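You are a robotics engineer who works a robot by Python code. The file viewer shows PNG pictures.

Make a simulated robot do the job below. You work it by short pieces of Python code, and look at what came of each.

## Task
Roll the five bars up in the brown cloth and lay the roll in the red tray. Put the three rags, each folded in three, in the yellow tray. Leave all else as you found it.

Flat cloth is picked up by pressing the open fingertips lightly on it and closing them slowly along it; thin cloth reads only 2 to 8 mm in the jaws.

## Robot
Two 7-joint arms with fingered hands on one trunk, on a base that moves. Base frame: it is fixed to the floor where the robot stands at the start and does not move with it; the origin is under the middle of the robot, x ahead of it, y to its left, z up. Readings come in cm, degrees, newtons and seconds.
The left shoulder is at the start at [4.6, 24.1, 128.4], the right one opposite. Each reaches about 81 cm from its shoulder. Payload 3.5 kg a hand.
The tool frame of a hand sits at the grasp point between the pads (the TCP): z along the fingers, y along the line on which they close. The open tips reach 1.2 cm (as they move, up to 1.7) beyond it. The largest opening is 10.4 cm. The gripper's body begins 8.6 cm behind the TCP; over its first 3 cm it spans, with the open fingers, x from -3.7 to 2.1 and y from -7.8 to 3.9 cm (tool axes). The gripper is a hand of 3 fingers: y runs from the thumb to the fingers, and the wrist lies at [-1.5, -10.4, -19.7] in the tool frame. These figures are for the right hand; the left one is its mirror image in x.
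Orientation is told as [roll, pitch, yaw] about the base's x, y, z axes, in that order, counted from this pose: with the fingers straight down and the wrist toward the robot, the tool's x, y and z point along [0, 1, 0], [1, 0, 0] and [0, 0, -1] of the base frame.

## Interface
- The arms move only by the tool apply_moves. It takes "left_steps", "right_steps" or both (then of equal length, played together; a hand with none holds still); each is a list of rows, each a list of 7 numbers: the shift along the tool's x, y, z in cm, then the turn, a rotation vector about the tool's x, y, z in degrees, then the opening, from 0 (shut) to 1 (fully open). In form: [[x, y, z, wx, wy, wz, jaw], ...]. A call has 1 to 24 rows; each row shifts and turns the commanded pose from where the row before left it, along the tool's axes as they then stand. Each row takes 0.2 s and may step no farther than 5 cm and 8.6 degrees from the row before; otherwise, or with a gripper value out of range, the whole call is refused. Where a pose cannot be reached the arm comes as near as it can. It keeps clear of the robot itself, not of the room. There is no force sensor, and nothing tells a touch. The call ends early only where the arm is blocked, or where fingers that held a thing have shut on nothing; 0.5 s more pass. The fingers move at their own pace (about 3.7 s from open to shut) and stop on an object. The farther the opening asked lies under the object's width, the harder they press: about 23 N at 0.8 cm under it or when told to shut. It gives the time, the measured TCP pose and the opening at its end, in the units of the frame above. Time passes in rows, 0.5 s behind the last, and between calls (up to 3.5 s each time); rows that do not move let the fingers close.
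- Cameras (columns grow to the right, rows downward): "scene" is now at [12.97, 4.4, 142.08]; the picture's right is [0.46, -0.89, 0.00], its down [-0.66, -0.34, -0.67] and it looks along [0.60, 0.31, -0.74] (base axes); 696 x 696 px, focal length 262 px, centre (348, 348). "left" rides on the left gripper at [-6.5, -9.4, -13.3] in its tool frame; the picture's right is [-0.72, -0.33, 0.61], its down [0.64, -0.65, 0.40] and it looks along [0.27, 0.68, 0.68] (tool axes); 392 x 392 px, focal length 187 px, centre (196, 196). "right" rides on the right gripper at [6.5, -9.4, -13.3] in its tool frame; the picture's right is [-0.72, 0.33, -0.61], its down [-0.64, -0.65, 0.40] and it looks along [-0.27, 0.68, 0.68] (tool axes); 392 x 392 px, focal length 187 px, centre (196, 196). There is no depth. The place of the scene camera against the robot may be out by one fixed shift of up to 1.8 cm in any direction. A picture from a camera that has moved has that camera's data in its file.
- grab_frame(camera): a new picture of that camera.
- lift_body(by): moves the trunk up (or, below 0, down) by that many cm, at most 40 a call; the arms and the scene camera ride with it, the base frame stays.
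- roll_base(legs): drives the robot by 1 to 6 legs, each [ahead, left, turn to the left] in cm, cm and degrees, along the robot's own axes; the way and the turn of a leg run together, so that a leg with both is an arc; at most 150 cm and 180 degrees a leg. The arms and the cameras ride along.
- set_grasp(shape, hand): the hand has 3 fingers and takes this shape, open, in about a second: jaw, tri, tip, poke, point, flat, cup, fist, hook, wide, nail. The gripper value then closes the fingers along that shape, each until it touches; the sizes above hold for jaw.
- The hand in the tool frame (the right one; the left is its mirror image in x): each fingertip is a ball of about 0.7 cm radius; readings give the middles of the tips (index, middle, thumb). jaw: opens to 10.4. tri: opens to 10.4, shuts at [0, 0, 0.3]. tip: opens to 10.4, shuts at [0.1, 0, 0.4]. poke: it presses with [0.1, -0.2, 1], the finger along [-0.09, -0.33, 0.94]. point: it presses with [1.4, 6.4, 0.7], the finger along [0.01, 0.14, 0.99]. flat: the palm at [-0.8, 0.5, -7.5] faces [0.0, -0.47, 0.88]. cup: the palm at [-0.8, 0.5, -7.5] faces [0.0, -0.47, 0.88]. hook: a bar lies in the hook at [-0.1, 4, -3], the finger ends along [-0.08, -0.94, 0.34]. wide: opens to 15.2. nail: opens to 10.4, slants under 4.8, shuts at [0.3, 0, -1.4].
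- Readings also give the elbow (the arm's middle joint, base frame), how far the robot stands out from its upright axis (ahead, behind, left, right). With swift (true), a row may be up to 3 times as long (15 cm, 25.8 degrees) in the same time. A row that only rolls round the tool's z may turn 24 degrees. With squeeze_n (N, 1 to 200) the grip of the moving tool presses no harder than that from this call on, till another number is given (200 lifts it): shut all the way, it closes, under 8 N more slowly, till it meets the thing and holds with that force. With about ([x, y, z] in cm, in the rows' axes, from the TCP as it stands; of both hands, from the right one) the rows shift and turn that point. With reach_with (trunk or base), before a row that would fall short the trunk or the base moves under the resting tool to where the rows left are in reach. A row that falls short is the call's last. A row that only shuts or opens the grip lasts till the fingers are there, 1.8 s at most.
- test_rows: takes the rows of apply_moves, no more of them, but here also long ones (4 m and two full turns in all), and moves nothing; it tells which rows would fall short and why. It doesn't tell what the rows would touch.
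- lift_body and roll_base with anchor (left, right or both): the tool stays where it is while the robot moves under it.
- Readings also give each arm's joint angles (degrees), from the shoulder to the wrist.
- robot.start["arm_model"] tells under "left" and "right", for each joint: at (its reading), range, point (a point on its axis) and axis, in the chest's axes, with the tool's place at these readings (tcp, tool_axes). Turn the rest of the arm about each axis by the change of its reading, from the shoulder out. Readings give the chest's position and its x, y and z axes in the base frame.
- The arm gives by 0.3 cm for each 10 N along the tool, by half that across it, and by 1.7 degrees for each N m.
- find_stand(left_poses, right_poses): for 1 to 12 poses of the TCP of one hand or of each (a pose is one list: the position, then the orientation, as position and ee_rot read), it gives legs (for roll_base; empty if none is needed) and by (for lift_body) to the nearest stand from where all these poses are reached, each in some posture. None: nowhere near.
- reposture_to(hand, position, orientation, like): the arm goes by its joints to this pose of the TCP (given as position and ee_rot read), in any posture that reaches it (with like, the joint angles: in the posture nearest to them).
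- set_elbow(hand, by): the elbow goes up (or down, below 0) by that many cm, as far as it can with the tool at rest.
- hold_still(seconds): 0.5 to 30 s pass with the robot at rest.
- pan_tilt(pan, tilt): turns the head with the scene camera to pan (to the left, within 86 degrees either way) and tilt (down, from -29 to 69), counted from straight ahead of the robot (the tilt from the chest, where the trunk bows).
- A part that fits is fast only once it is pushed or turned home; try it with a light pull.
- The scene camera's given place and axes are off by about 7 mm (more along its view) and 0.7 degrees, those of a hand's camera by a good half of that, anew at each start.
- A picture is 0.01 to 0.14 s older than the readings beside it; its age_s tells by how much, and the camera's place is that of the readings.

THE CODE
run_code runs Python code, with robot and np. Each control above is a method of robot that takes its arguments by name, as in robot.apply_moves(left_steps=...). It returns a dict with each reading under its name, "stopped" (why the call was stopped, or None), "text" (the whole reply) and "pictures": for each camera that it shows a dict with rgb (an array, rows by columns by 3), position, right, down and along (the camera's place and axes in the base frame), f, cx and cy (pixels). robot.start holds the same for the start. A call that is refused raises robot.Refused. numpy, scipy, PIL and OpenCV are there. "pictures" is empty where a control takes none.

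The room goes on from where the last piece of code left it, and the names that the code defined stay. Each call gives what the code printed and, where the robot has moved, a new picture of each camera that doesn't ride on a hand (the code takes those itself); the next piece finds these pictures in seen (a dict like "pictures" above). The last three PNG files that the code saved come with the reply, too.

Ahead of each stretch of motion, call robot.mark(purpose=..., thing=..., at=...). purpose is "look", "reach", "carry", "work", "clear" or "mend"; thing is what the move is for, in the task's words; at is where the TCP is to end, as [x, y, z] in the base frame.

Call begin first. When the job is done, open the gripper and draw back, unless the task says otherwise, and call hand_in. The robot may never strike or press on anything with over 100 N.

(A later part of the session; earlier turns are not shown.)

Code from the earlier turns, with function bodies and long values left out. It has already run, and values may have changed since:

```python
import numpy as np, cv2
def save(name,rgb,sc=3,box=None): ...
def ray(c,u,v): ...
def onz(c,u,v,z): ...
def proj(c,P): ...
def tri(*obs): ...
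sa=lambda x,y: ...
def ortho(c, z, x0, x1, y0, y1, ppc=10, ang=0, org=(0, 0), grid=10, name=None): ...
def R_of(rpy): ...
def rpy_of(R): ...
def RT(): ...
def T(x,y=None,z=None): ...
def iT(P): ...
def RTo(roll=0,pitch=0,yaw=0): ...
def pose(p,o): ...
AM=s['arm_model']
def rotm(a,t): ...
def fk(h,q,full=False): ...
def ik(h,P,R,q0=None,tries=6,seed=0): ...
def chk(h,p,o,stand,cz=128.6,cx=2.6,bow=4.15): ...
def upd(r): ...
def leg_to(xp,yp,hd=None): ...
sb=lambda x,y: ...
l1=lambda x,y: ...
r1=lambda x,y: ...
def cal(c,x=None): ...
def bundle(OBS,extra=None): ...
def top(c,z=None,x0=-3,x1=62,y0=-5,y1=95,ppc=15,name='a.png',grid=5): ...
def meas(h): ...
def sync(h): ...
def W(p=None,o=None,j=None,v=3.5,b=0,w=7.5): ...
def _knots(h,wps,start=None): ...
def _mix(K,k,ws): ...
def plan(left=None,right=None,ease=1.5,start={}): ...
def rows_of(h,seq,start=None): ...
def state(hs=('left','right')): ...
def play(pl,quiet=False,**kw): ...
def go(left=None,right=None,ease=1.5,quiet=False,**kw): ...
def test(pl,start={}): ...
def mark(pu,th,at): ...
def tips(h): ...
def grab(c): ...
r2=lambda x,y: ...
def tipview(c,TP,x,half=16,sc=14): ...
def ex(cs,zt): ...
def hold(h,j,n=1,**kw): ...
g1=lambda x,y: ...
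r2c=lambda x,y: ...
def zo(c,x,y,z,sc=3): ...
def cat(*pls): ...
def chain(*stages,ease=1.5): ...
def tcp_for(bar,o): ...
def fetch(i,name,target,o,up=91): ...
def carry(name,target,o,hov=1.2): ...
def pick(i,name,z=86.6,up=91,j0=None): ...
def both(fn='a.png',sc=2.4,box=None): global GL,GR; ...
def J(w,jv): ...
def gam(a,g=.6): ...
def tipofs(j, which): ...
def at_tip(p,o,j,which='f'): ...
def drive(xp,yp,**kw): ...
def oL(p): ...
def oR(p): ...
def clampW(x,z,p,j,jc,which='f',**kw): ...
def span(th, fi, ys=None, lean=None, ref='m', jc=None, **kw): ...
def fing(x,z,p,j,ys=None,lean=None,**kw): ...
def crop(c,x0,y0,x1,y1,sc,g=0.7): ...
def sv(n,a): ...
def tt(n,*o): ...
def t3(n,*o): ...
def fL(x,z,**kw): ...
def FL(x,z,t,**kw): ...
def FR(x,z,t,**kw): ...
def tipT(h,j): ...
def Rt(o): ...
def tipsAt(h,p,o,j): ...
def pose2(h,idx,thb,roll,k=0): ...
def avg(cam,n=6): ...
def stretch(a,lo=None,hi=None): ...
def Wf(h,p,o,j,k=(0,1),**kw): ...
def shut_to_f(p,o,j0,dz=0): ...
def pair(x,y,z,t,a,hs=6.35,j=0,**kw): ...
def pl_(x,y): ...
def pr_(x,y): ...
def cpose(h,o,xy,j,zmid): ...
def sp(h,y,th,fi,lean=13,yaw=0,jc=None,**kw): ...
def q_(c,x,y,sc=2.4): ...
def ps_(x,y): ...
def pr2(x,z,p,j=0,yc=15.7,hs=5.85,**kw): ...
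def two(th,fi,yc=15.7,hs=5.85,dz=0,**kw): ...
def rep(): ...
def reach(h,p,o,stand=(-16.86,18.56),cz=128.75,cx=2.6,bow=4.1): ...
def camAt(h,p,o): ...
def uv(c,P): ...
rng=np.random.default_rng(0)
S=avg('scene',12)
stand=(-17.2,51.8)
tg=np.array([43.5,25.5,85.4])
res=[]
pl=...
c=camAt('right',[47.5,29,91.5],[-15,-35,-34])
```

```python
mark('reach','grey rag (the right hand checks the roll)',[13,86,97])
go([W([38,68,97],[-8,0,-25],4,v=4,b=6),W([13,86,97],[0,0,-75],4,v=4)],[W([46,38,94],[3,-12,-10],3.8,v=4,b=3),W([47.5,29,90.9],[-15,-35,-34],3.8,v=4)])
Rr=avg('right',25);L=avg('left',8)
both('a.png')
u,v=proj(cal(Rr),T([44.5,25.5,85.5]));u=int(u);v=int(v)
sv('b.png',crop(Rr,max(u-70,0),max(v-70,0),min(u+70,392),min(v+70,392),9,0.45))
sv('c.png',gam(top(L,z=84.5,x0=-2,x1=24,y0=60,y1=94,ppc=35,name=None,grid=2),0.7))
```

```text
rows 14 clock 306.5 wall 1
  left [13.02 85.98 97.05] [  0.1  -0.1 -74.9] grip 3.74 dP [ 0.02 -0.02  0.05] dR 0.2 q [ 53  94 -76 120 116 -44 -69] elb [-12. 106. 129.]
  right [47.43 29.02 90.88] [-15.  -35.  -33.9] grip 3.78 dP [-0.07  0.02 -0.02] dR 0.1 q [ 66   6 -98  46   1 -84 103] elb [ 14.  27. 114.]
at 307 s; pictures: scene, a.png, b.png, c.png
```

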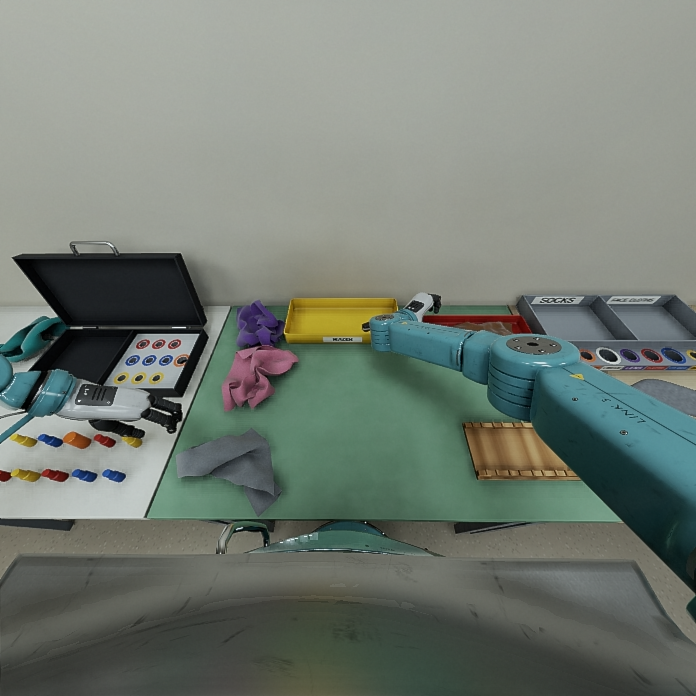

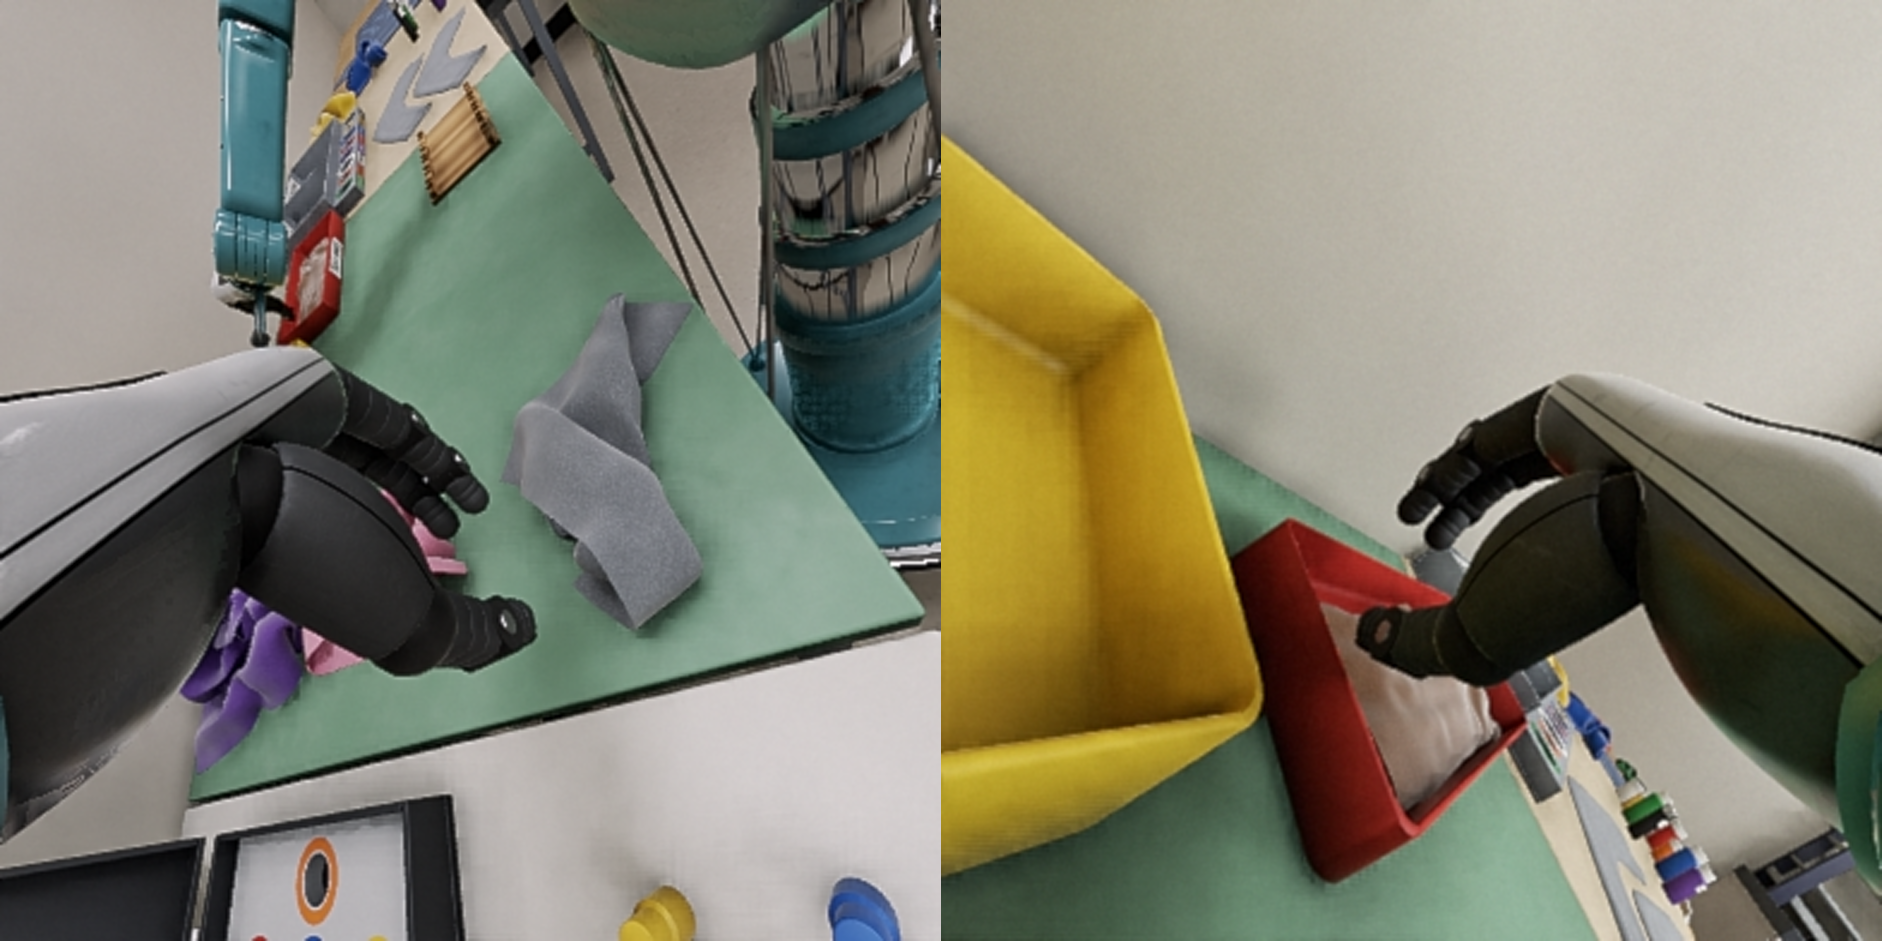

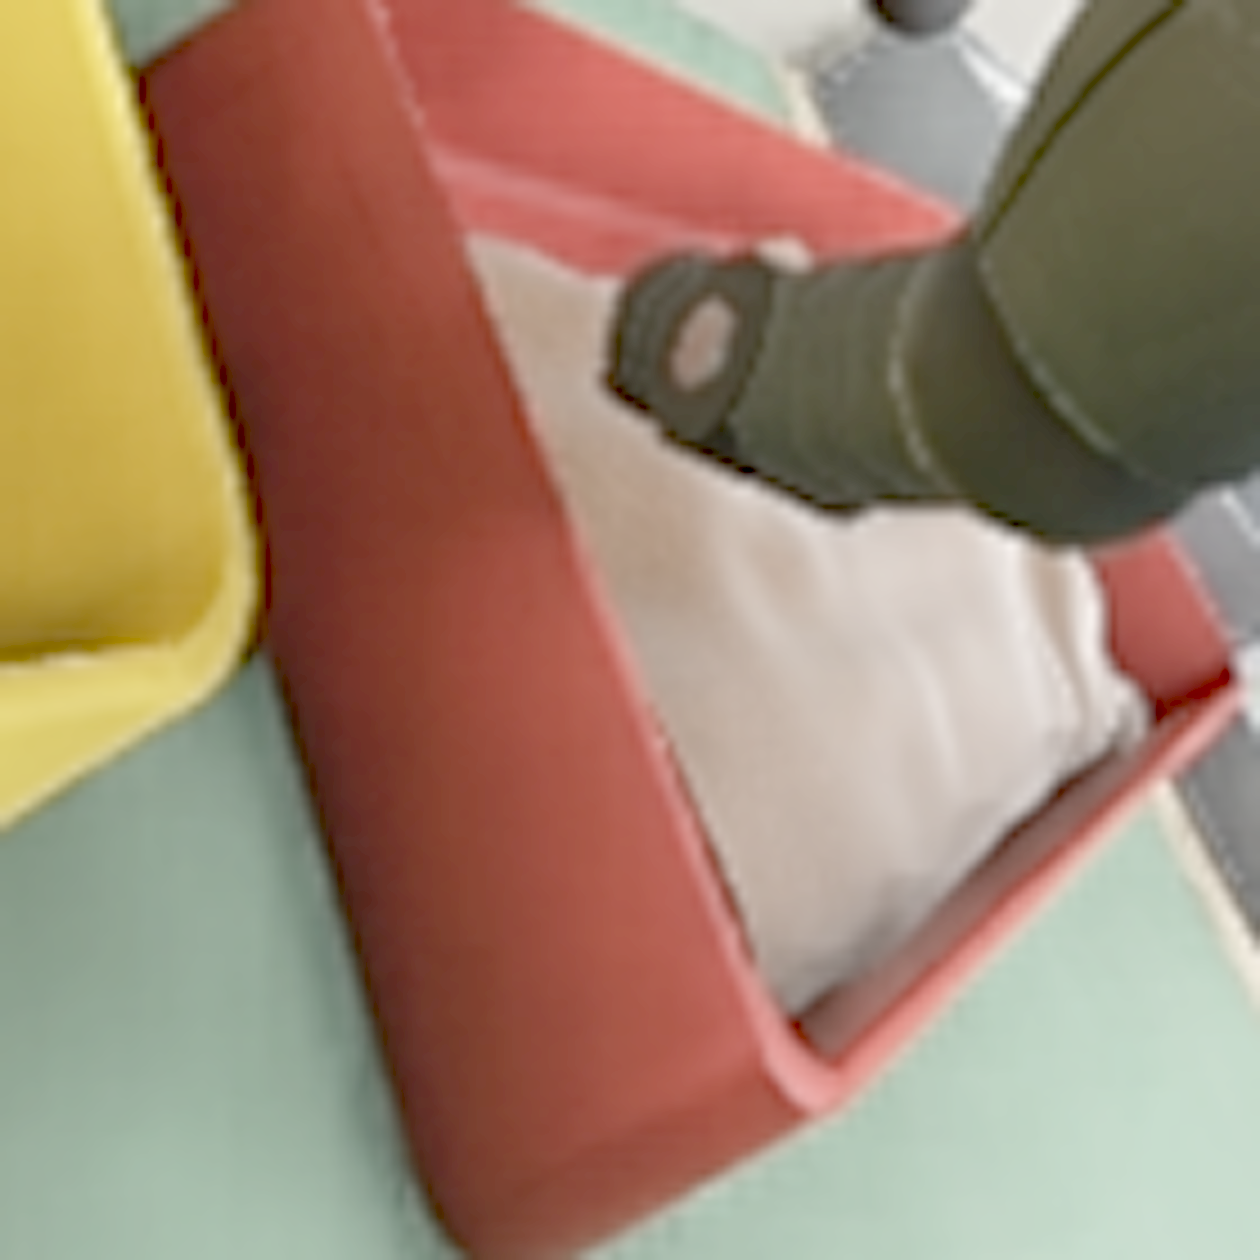

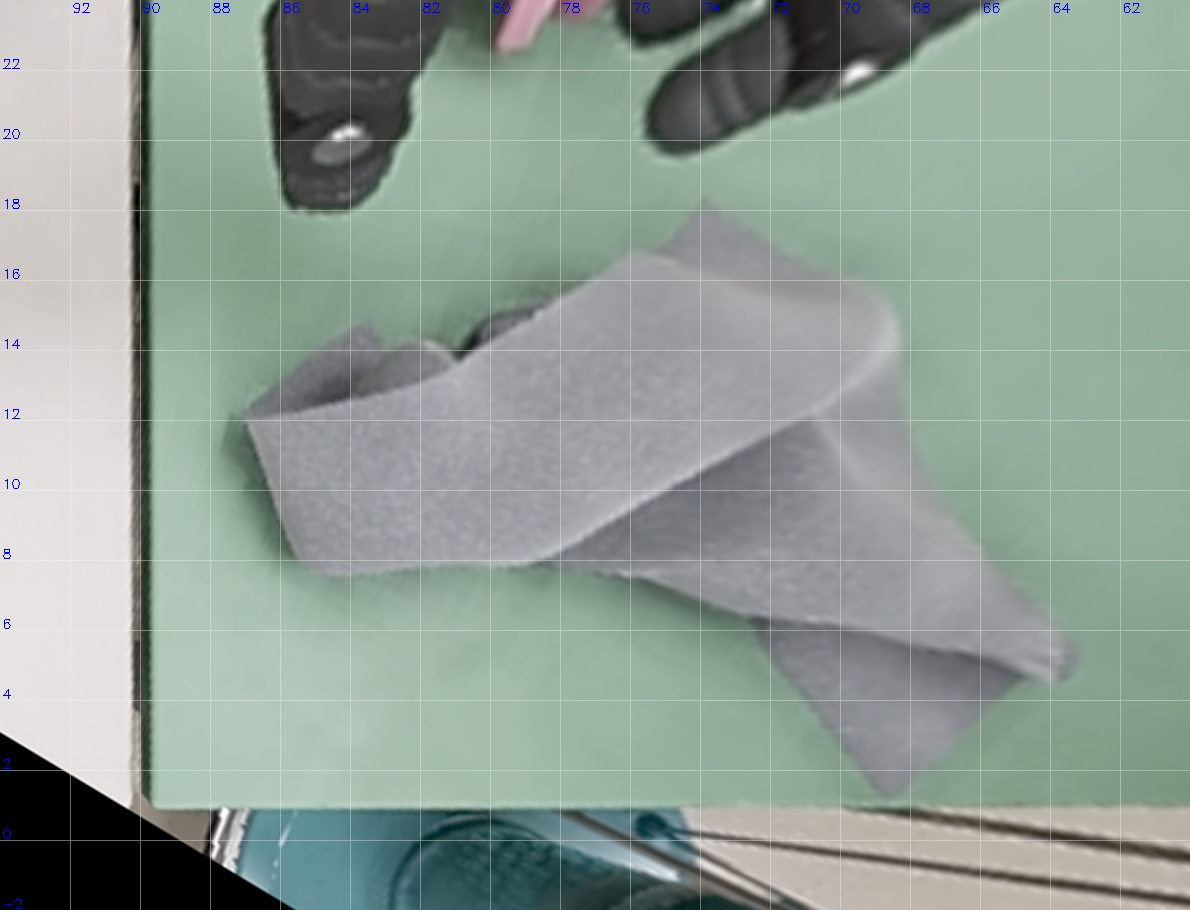

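```python
pl=plan([W([32,66,97],[-8,0,-25],4,v=4.5,b=8),W([46,54.5,94],[-13,-5,0],3.2,v=4.5)],[W([48,27,95],[-8,-20,-18],3.5,v=4,b=2),W([50,22,96],[0,-3,0],3.2,v=4)])
test(pl)
mark('look','roll of five bars in the brown cloth',[50,-11,96])
play(pl)
drive(-17,19.3)
Rr=avg('right',20);L=avg('left',4)
print(iT(Rr['position']))
both('a.png')
sv('b.png',gam(top(Rr,z=85.3,x0=39,x1=53,y0=-2,y1=14,ppc=70,name=None,grid=2),0.55))
```

```text
13 rows: every row is in reach
left fingertips at the last pose, as now bent (base frame): [[86.4, 66.7, 94.0], [85.9, 68.3, 93.6], [81.0, 65.7, 93.5]]
right fingertips at the last pose, as now bent (base frame): [[99.4, 38.2, 95.7], [99.9, 36.5, 95.7], [94.5, 35.9, 95.5]]
rows 13 clock 309.7 wall 1
  left [45.96 54.42 94.09] [-13.   -4.8  -0.3] grip 3.04 dP [-0.04 -0.08  0.09] dR 0.4 q [ 64  13 -71  67  30 -54  63] elb [ 14.  80. 114.]
  right [49.96 22.01 96.  ] [ 0.1 -3.1 -0.1] grip 3.28 dP [-0.04  0.01 -0.  ] dR 0.2 q [ 80  36 -92  60  62 -40  37] elb [ 13.  12. 122.]
base [-16.8  19.3   0. ] 17.3 None [73.0, 24.0, 36.0, 46.0]
  left [46.16 22.37 94.03] [-13.   -4.8  -0.1] grip 3.04 dP [0. 0. 0.] dR 0.0 q [ 64  13 -71  67  30 -54  63] elb [ 14.  48. 114.]
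  right [ 50.26 -10.08  95.97] [ 0.  -3.1 -0. ] grip 3.28 dP [0. 0. 0.] dR 0.0 q [ 80  36 -92  60  61 -41  38] elb [ 13. -20. 122.]
[ 40.15887795  -3.49013206 108.78      ]
at 312 s; pictures: scene, a.png, b.png
```

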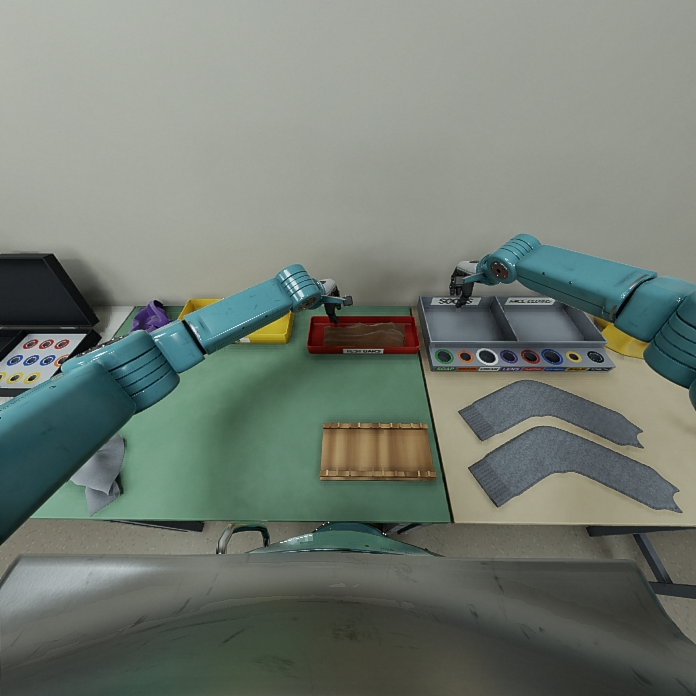

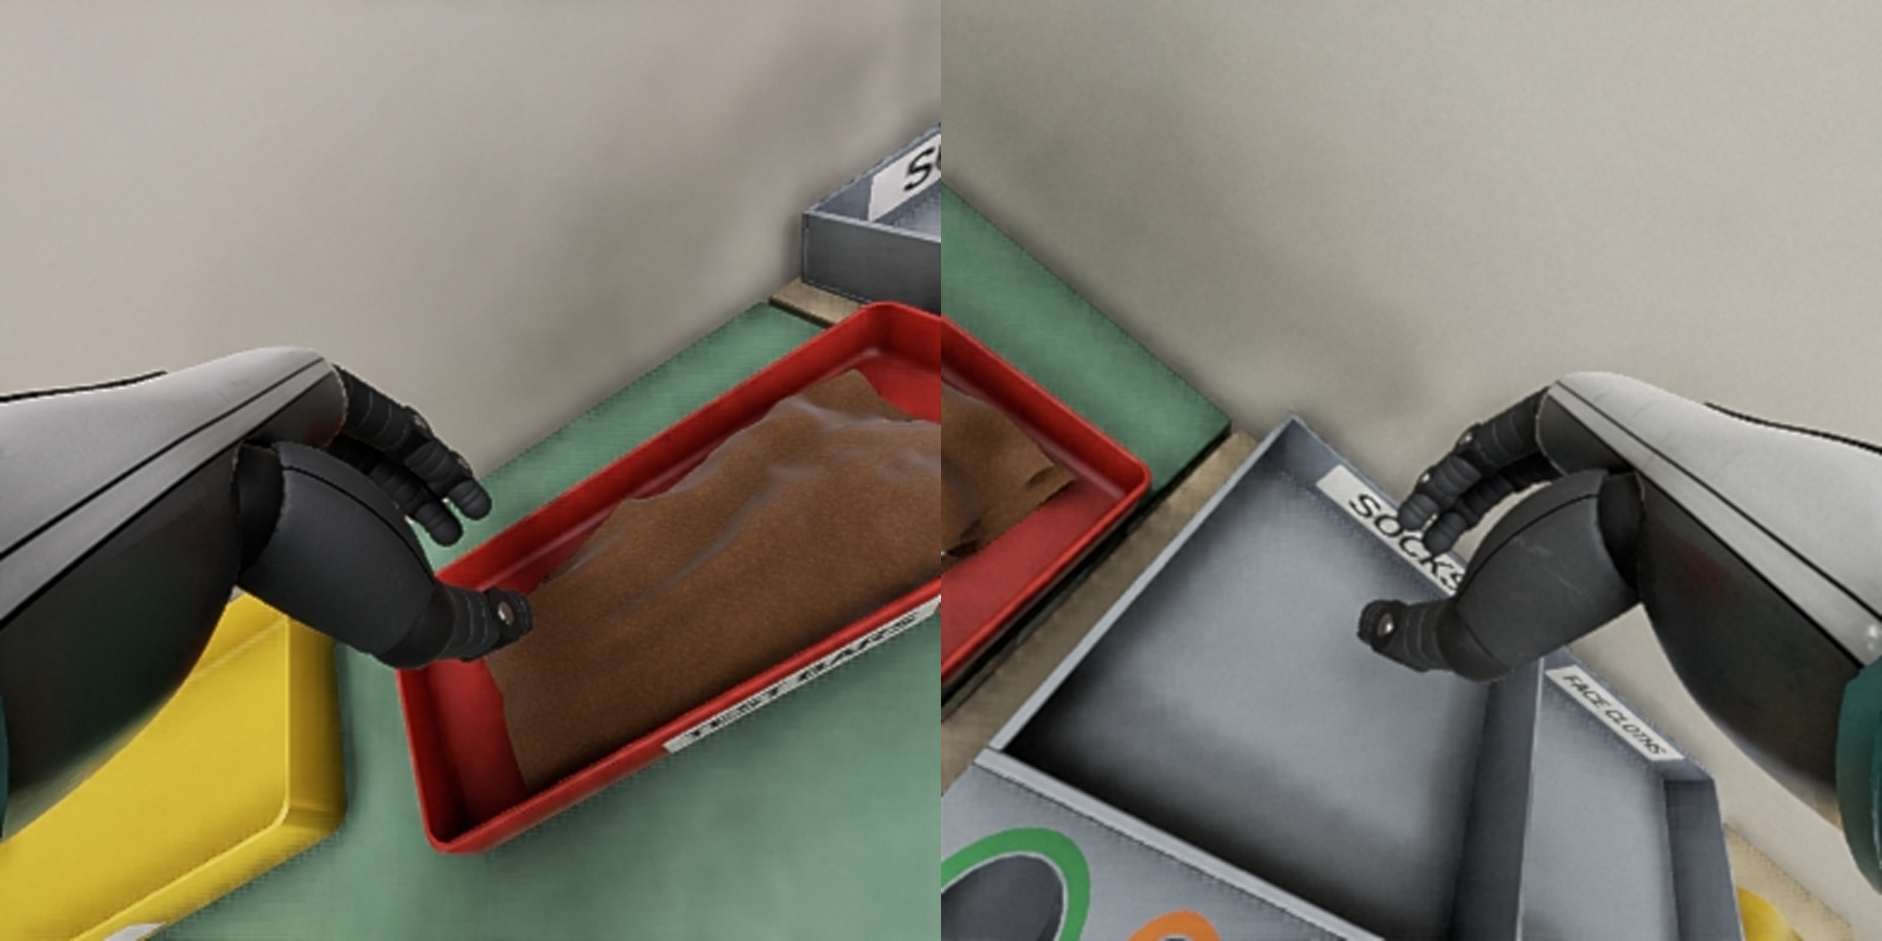

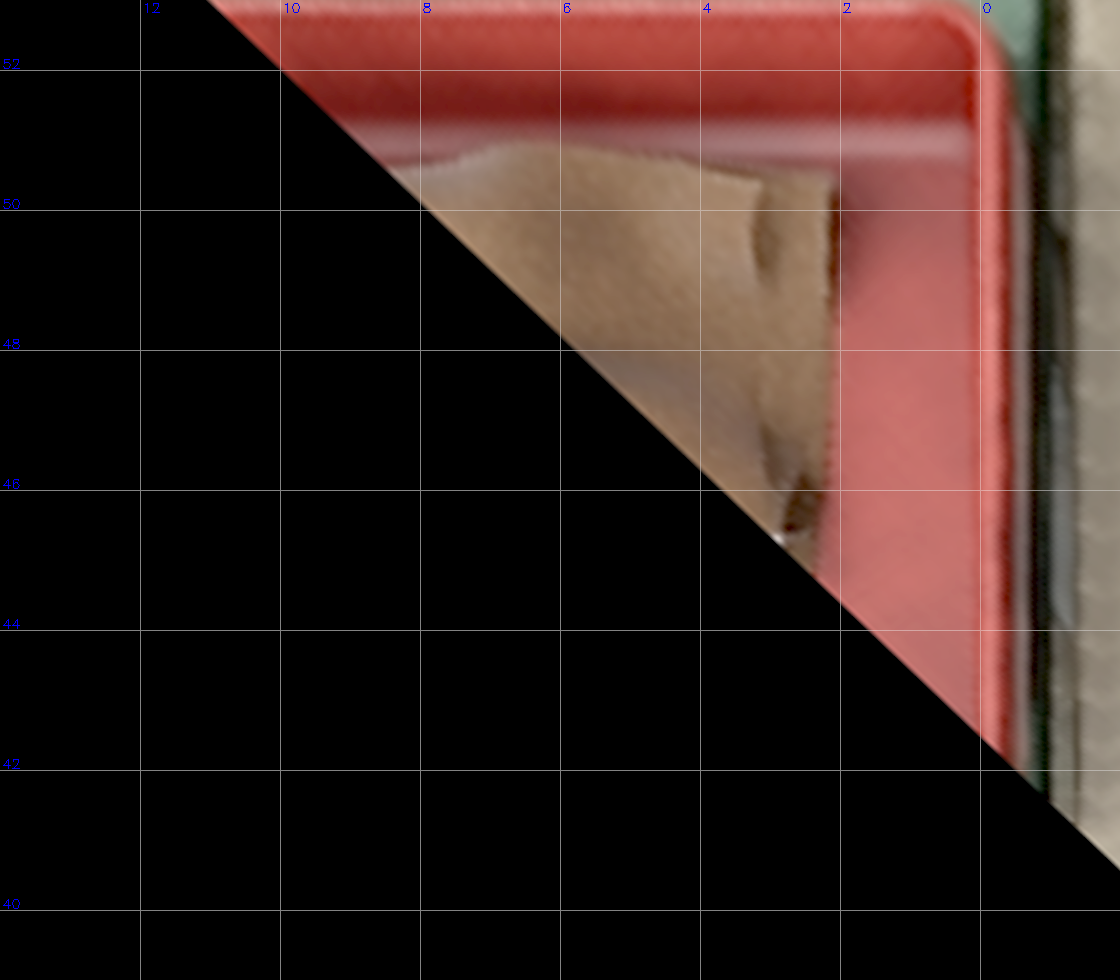

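```python
tg=np.array([43,3,85.2])
for p,o in [([48,1,91.5],[25,0,10]),([48,3,91],[30,0,15]),([47,4,91],[35,0,20]),([47,3,91],[25,3,25])]:
    c=camAt('right',p,o);print(p,o,c['position'].round(1),uv(c,tg),uv(c,[41,3,85])[0],uv(c,[46,3,85])[0],reach('right',p,o,(-16.8,19.3))[0])
```

```text
[48, 1, 91.5] [25, 0, 10] [ 38.7  -0.4 106.3] (array([136.4163645 , 287.16997334]), np.float64(18.801423476911182)) [121.65279182 306.68014964] [154.98813355 263.77050119] 0.00037688832105686303
[48, 3, 91] [30, 0, 15] [ 39.2  -0.4 105.8] (array([153.94806188, 297.64480285]), np.float64(18.242854537960564)) [138.63878879 317.416793  ] [173.32270702 273.8482923 ] 0.00209715764064547
[47, 4, 91] [35, 0, 20] [ 39.   -1.4 105.6] (array([169.96893173, 295.90178607]), np.float64(18.603756721820712)) [154.84281696 314.02198707] [189.49651333 274.0114517 ] 0.18364226498510516
[47, 3, 91] [25, 3, 25] [ 39.1  -0.4 106.3] (array([153.0422048 , 279.16539225]), np.float64(19.37684953628213)) [136.17575789 293.81088811] [174.74346165 261.24689845] 0.0810870884127453
at 312 s; pictures: none, as the robot has not moved
```

```python
mark('look','roll of five bars in the brown cloth',[48.5,-1,92])
go(None,[W([48.5,-1,92.5],[28,0,12],3.2,v=3)])
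Rr=avg('right',25)
print(iT(Rr['position']))
sv('b.png',gam(top(Rr,z=85.3,x0=39,x1=53,y0=-2,y1=14,ppc=70,name=None,grid=0),0.5))
u,v=proj(cal(Rr),T([45,3,85.3]));u=int(u);v=int(v)
sv('a.png',crop(Rr,max(u-60,0),max(v-60,0),min(u+60,392),min(v+60,392),10,0.45))
```

```text
rows 6 clock 314.2 wall 1
  right [48.49 -0.99 92.53] [28.1  0.  12.1] grip 3.28 dP [-0.01  0.01  0.03] dR 0.1 q [ 68  26 -69  37 106 -43 -13] elb [ 14. -15. 117.]
[ 39.40414862  -3.39121981 107.36      ]
at 314 s; pictures: scene, b.png, a.png
```

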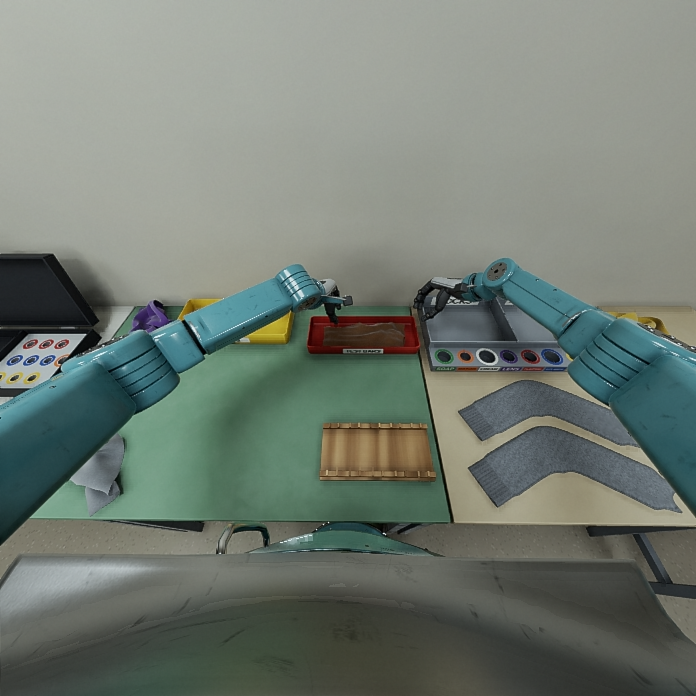

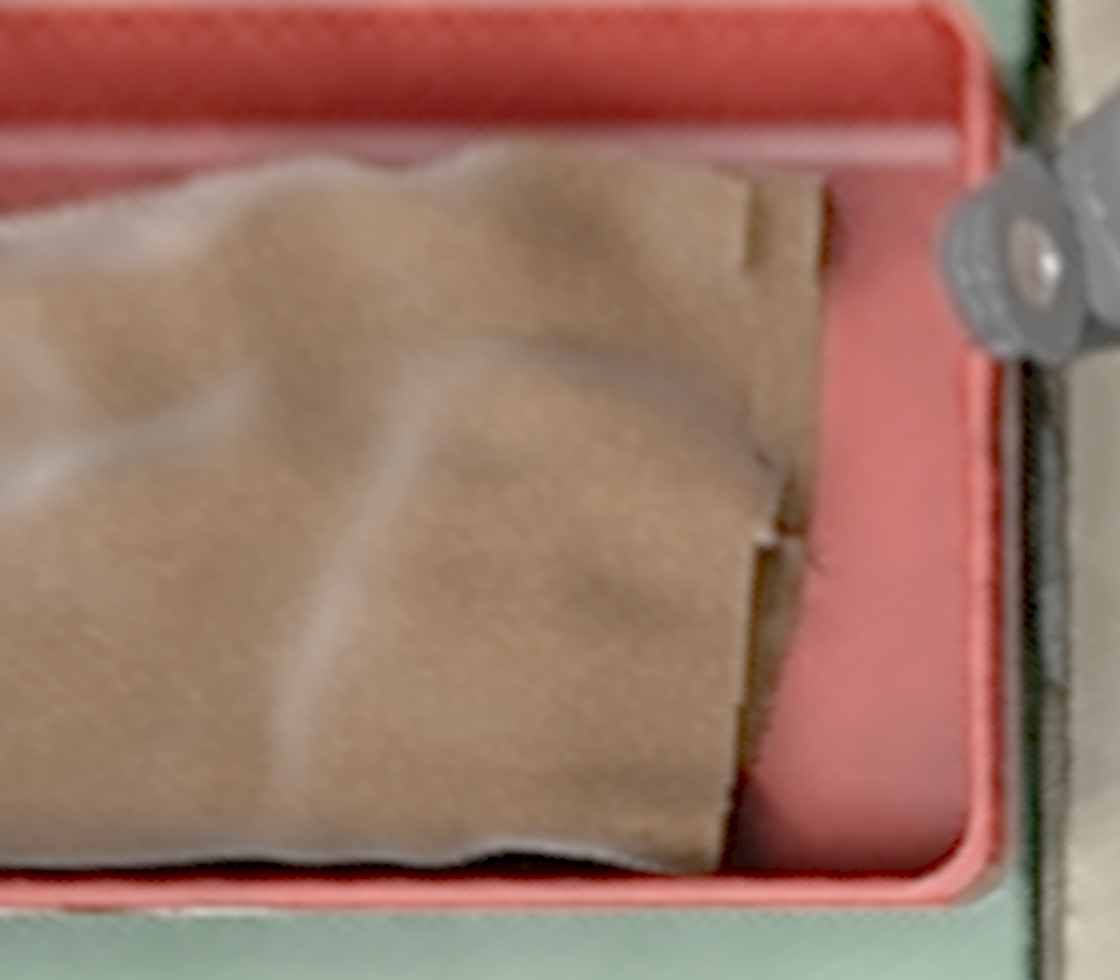

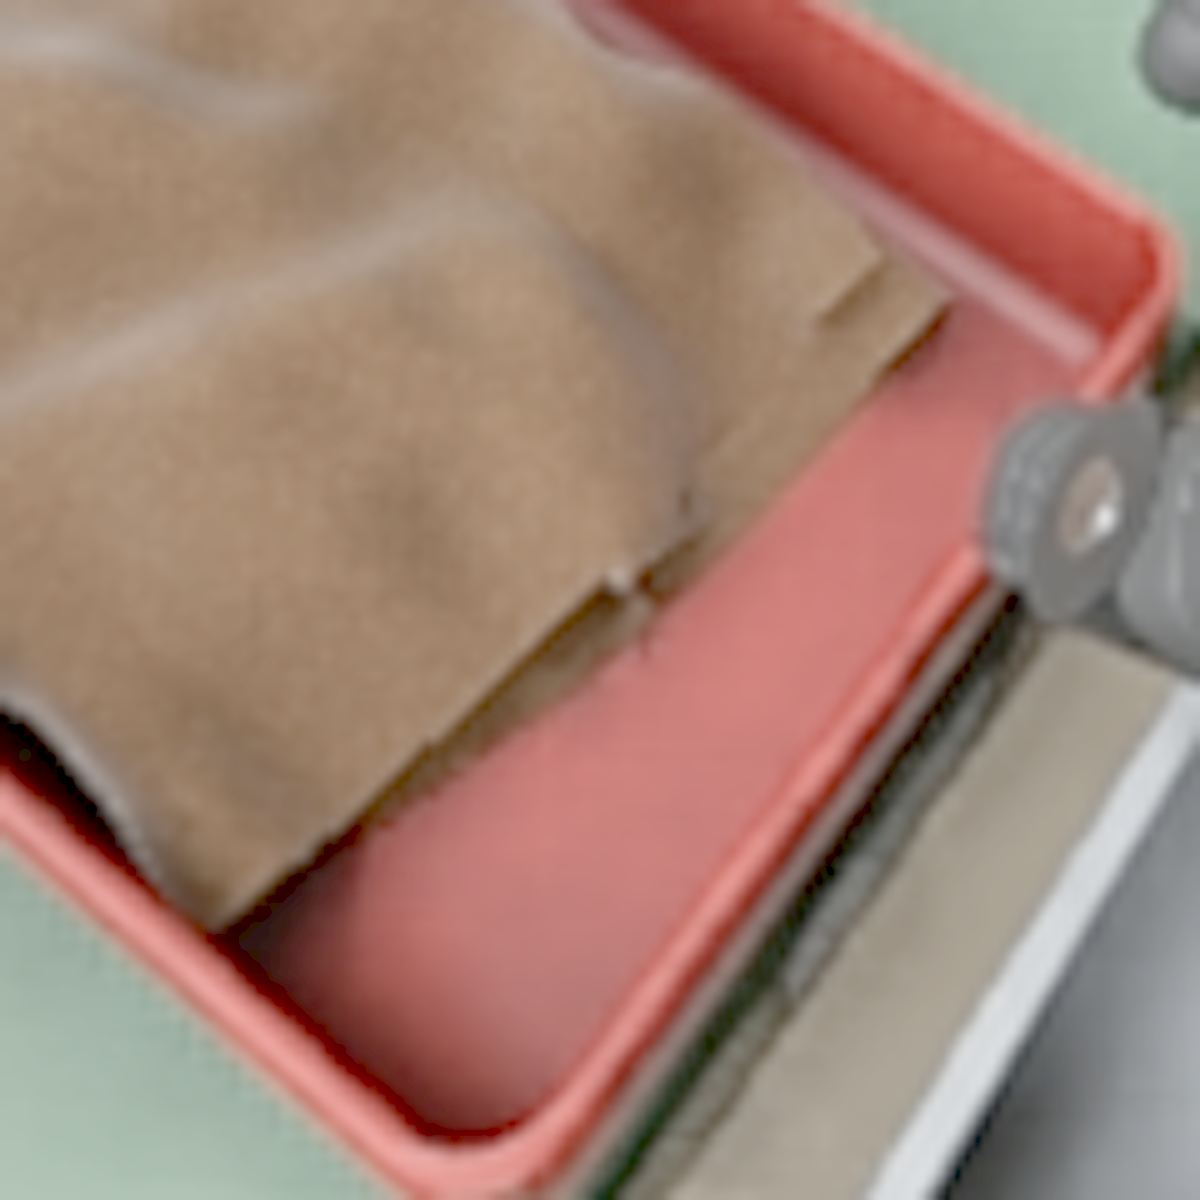

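```python
mark('mend','roll of five bars in the brown cloth',[46,15.7,86.8])
aL=sp('left',21.55,(43.9,86.2),(48.4,86.25),v=1.5,show=True); aR=sp('right',9.85,(44.8,86.2),(49.4,86.3),v=1.5,show=True)
uL=dict(aL);uL['p']=np.array(aL['p'])+[0,0,3.2];uL['v']=3;uL['b']=1.5
uR=dict(aR);uR['p']=np.array(aR['p'])+[0,-0.3,3.6];uR['v']=3;uR['b']=1.5
go([uL,aL],[uR,aR]);rep();both('a.png')
```

```text
left [46.14 86.7  -4.29  3.04]
right [47.09 86.72 -4.81  3.14]
rows 8 clock 316.2 wall 8
  left [46.14 21.45 86.83] [-13.1  -4.3  -0.2] grip 2.89 dP [-0.   -0.1   0.13] dR 0.2 q [ 59   6 -72  52  26 -42  62] elb [ 13.  44. 112.]
  right [47.07  9.84 86.86] [13.2 -4.8  0. ] grip 3.31 dP [-0.01 -0.01  0.14] dR 0.2 q [ 68  18 -92  57  39 -33  70] elb [ 14. -11. 116.]
left tips [[48.3, 20.76, 86.79], [48.43, 22.45, 86.38], [43.89, 21.36, 86.38]] defl [[-0.02, -0.06, -0.03], [0.02, 0.03, 0.0], [-0.03, 0.0, -0.04]]
right tips [[49.43, 10.55, 86.74], [49.45, 8.76, 86.43], [44.72, 9.91, 86.37]] defl [[0.02, 0.07, 0.09], [-0.09, 0.06, -0.02], [0.01, -0.07, -0.04]]
at 316 s; pictures: scene, a.png
```

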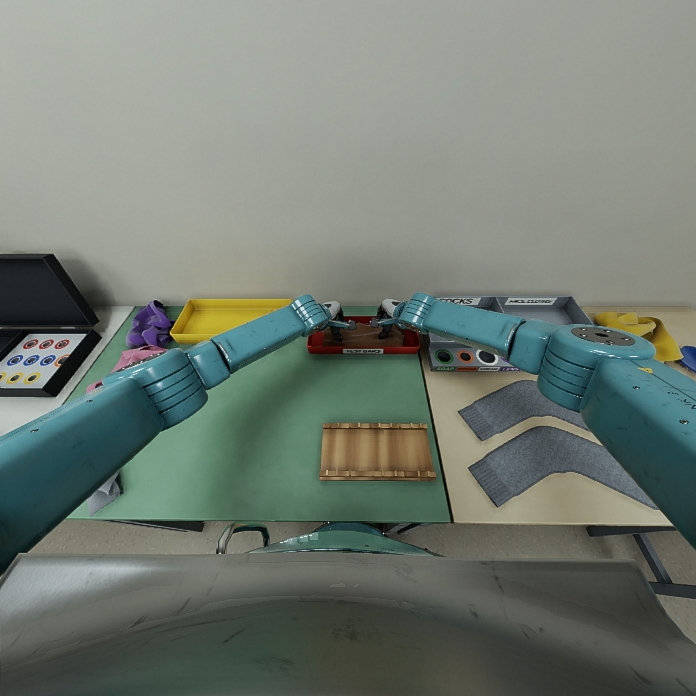

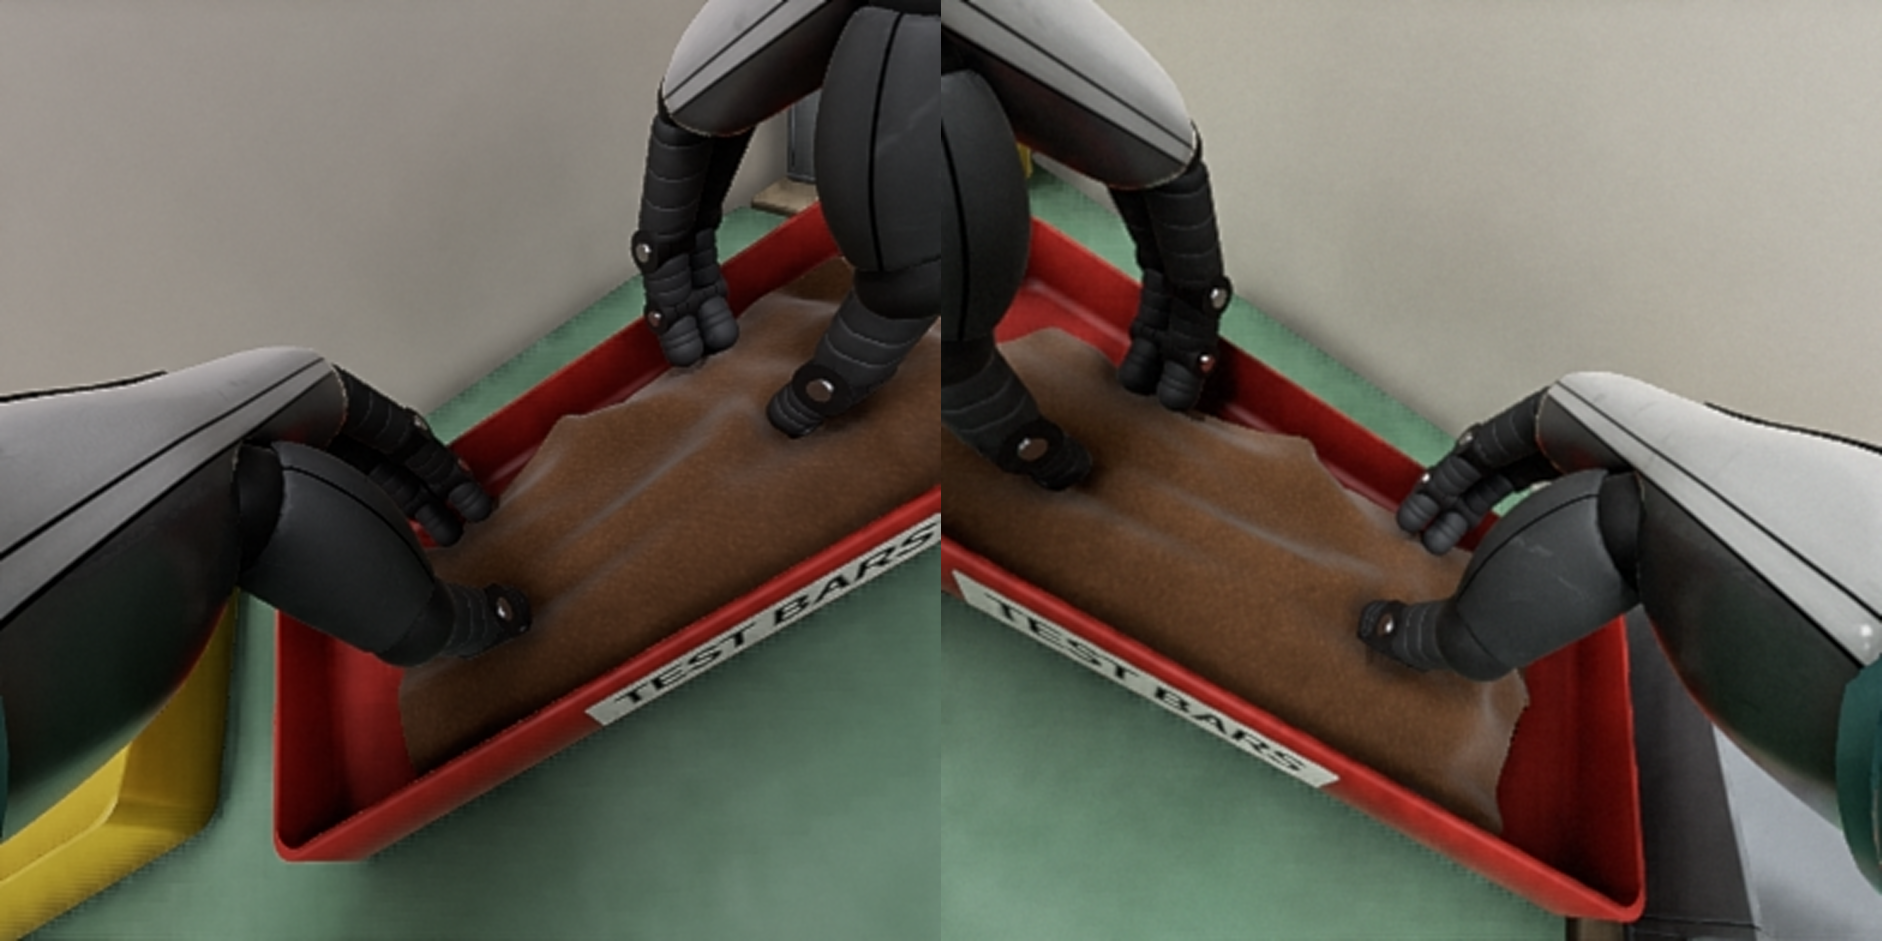

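```python
bL=sp('left',21.55,(44.7,86.15),(46.15,86.25),v=1.5,jc=0); bR=sp('right',9.85,(45.6,86.15),(47.05,86.25),v=1.5,jc=0)
play(chain(dict(left=[J(bL,0.3)],right=[J(bR,0.3)],ease=0.5),dict(n=1,left=0,right=0)));rep()
go([W([44.3,21.55,89.6],[-13,-10,0],0,v=1.2)],[W([45.0,9.85,89.6],[13,-10,0],0,v=1.2)]);rep();both('a.png')
```

```text
rows 12 clock 319.9 wall 37
  left [45.44 21.51 86.92] [-12.8 -15.4  -0.3] grip 0.31 dP [ 0.12 -0.04  0.26] dR 0.3 q [ 52  10 -70  62   4 -41  76] elb [ 11.  46. 109.]
  right [46.24  9.85 86.85] [ 13.  -15.2  -0. ] grip 0.59 dP [0.02 0.   0.19] dR 0.1 q [ 61  23 -87  67  10 -35  88] elb [ 12. -14. 113.]
left tips [[45.87, 20.68, 86.87], [46.26, 22.66, 86.61], [45.35, 21.69, 86.88]] defl [[-0.17, -0.3, -0.04], [0.14, 0.0, -0.13], [0.18, 0.65, -0.37]]
right tips [[47.21, 10.44, 86.82], [47.12, 8.85, 86.55], [45.89, 9.96, 86.71]] defl [[-0.09, 0.23, 0.03], [0.0, 0.07, -0.1], [0.09, 0.37, -0.28]]
rows 5 clock 321.5 wall 14
  left [44.38 21.49 89.54] [-12.9 -10.   -0.1] grip 0.0 dP [ 0.08 -0.06 -0.06] dR 0.1 q [ 56  13 -72  69  15 -49  71] elb [ 12.  48. 111.]
  right [44.92  9.84 89.57] [ 13.3 -10.   -0.2] grip 0.31 dP [-0.08 -0.01 -0.03] dR 0.3 q [ 66  26 -89  75  23 -40  82] elb [ 13. -15. 115.]
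left tips [[44.8, 20.76, 89.44], [45.23, 22.5, 88.87], [44.16, 21.94, 89.39]] defl [[-0.07, -0.3, -0.05], [0.07, 0.02, 0.18], [0.47, 0.51, -0.34]]
right tips [[45.99, 10.13, 89.43], [45.4, 8.82, 89.27], [44.64, 9.94, 89.45]] defl [[-0.39, 0.33, 0.0], [0.02, -0.27, -0.24], [0.08, 0.46, -0.25]]
at 322 s; pictures: scene, a.png
```

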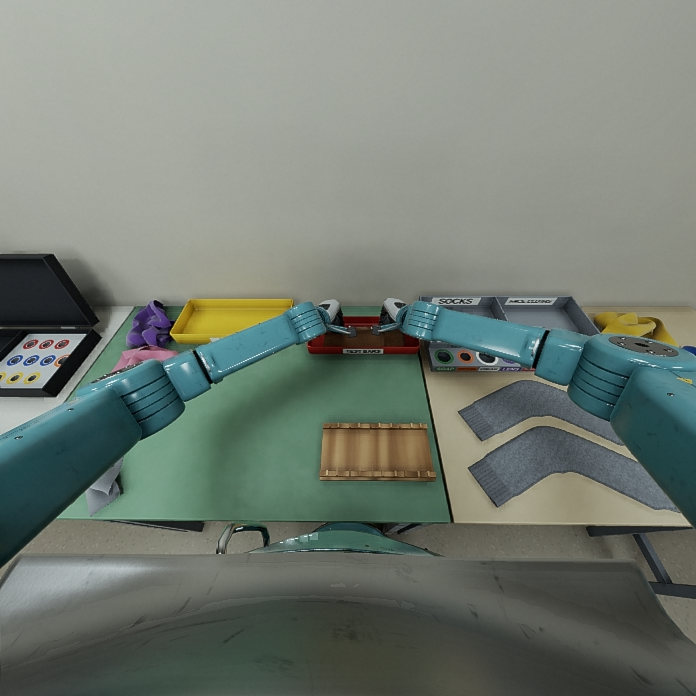

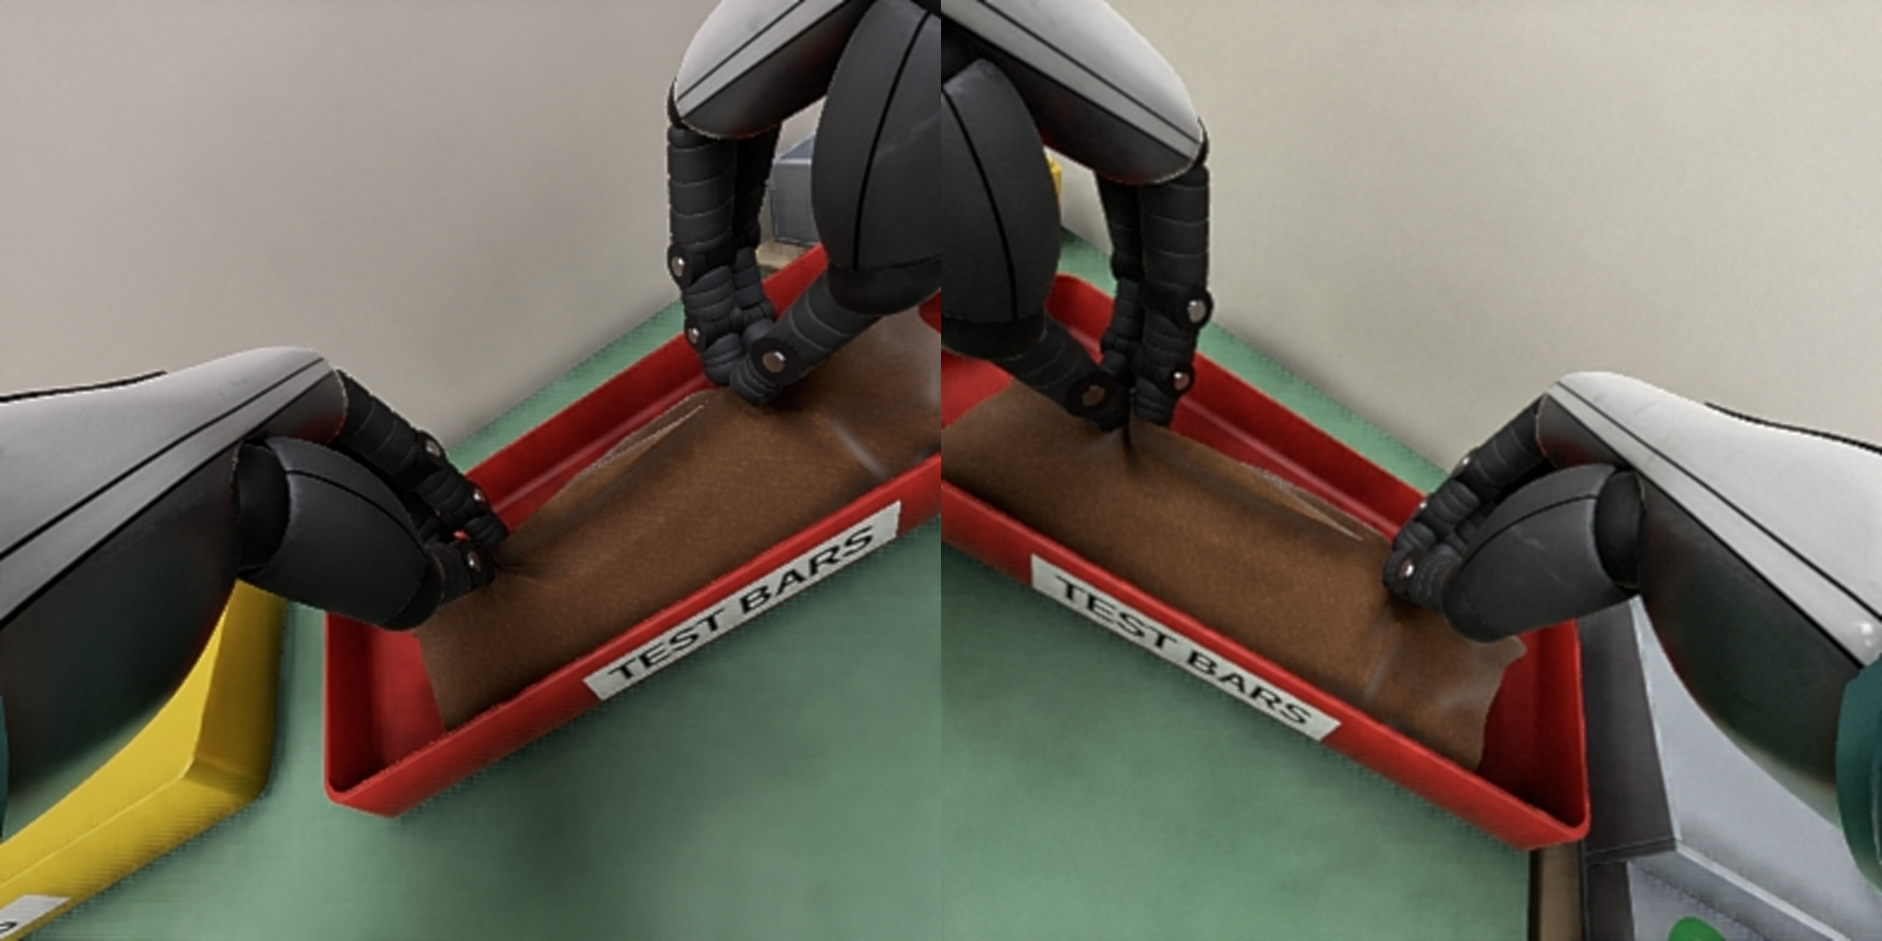

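```python
def look(n=4,z=86.0,x0=36,x1=54,ppc=34,g=0.6):
    global L,Rr
    L=avg('left',n);Rr=avg('right',n)
    ims=[gam(top(c,z=z,x0=x0,x1=x1,y0=-1,y1=31,ppc=ppc,name=None,grid=2),g) for c in (L,Rr)]
    sv('b.png',np.vstack(ims));print('cams',iT(L['position']).round(1),iT(Rr['position']).round(1))
look()
sv('a.png',np.hstack([crop(L,150,110,392,350,3.9,0.55),crop(Rr,0,110,242,350,3.9,0.55)]))
```

```text
cams [ 32.5  18.2 102.1] [ 33.2  13.3 102.2]
at 322 s; pictures: b.png, a.png
```

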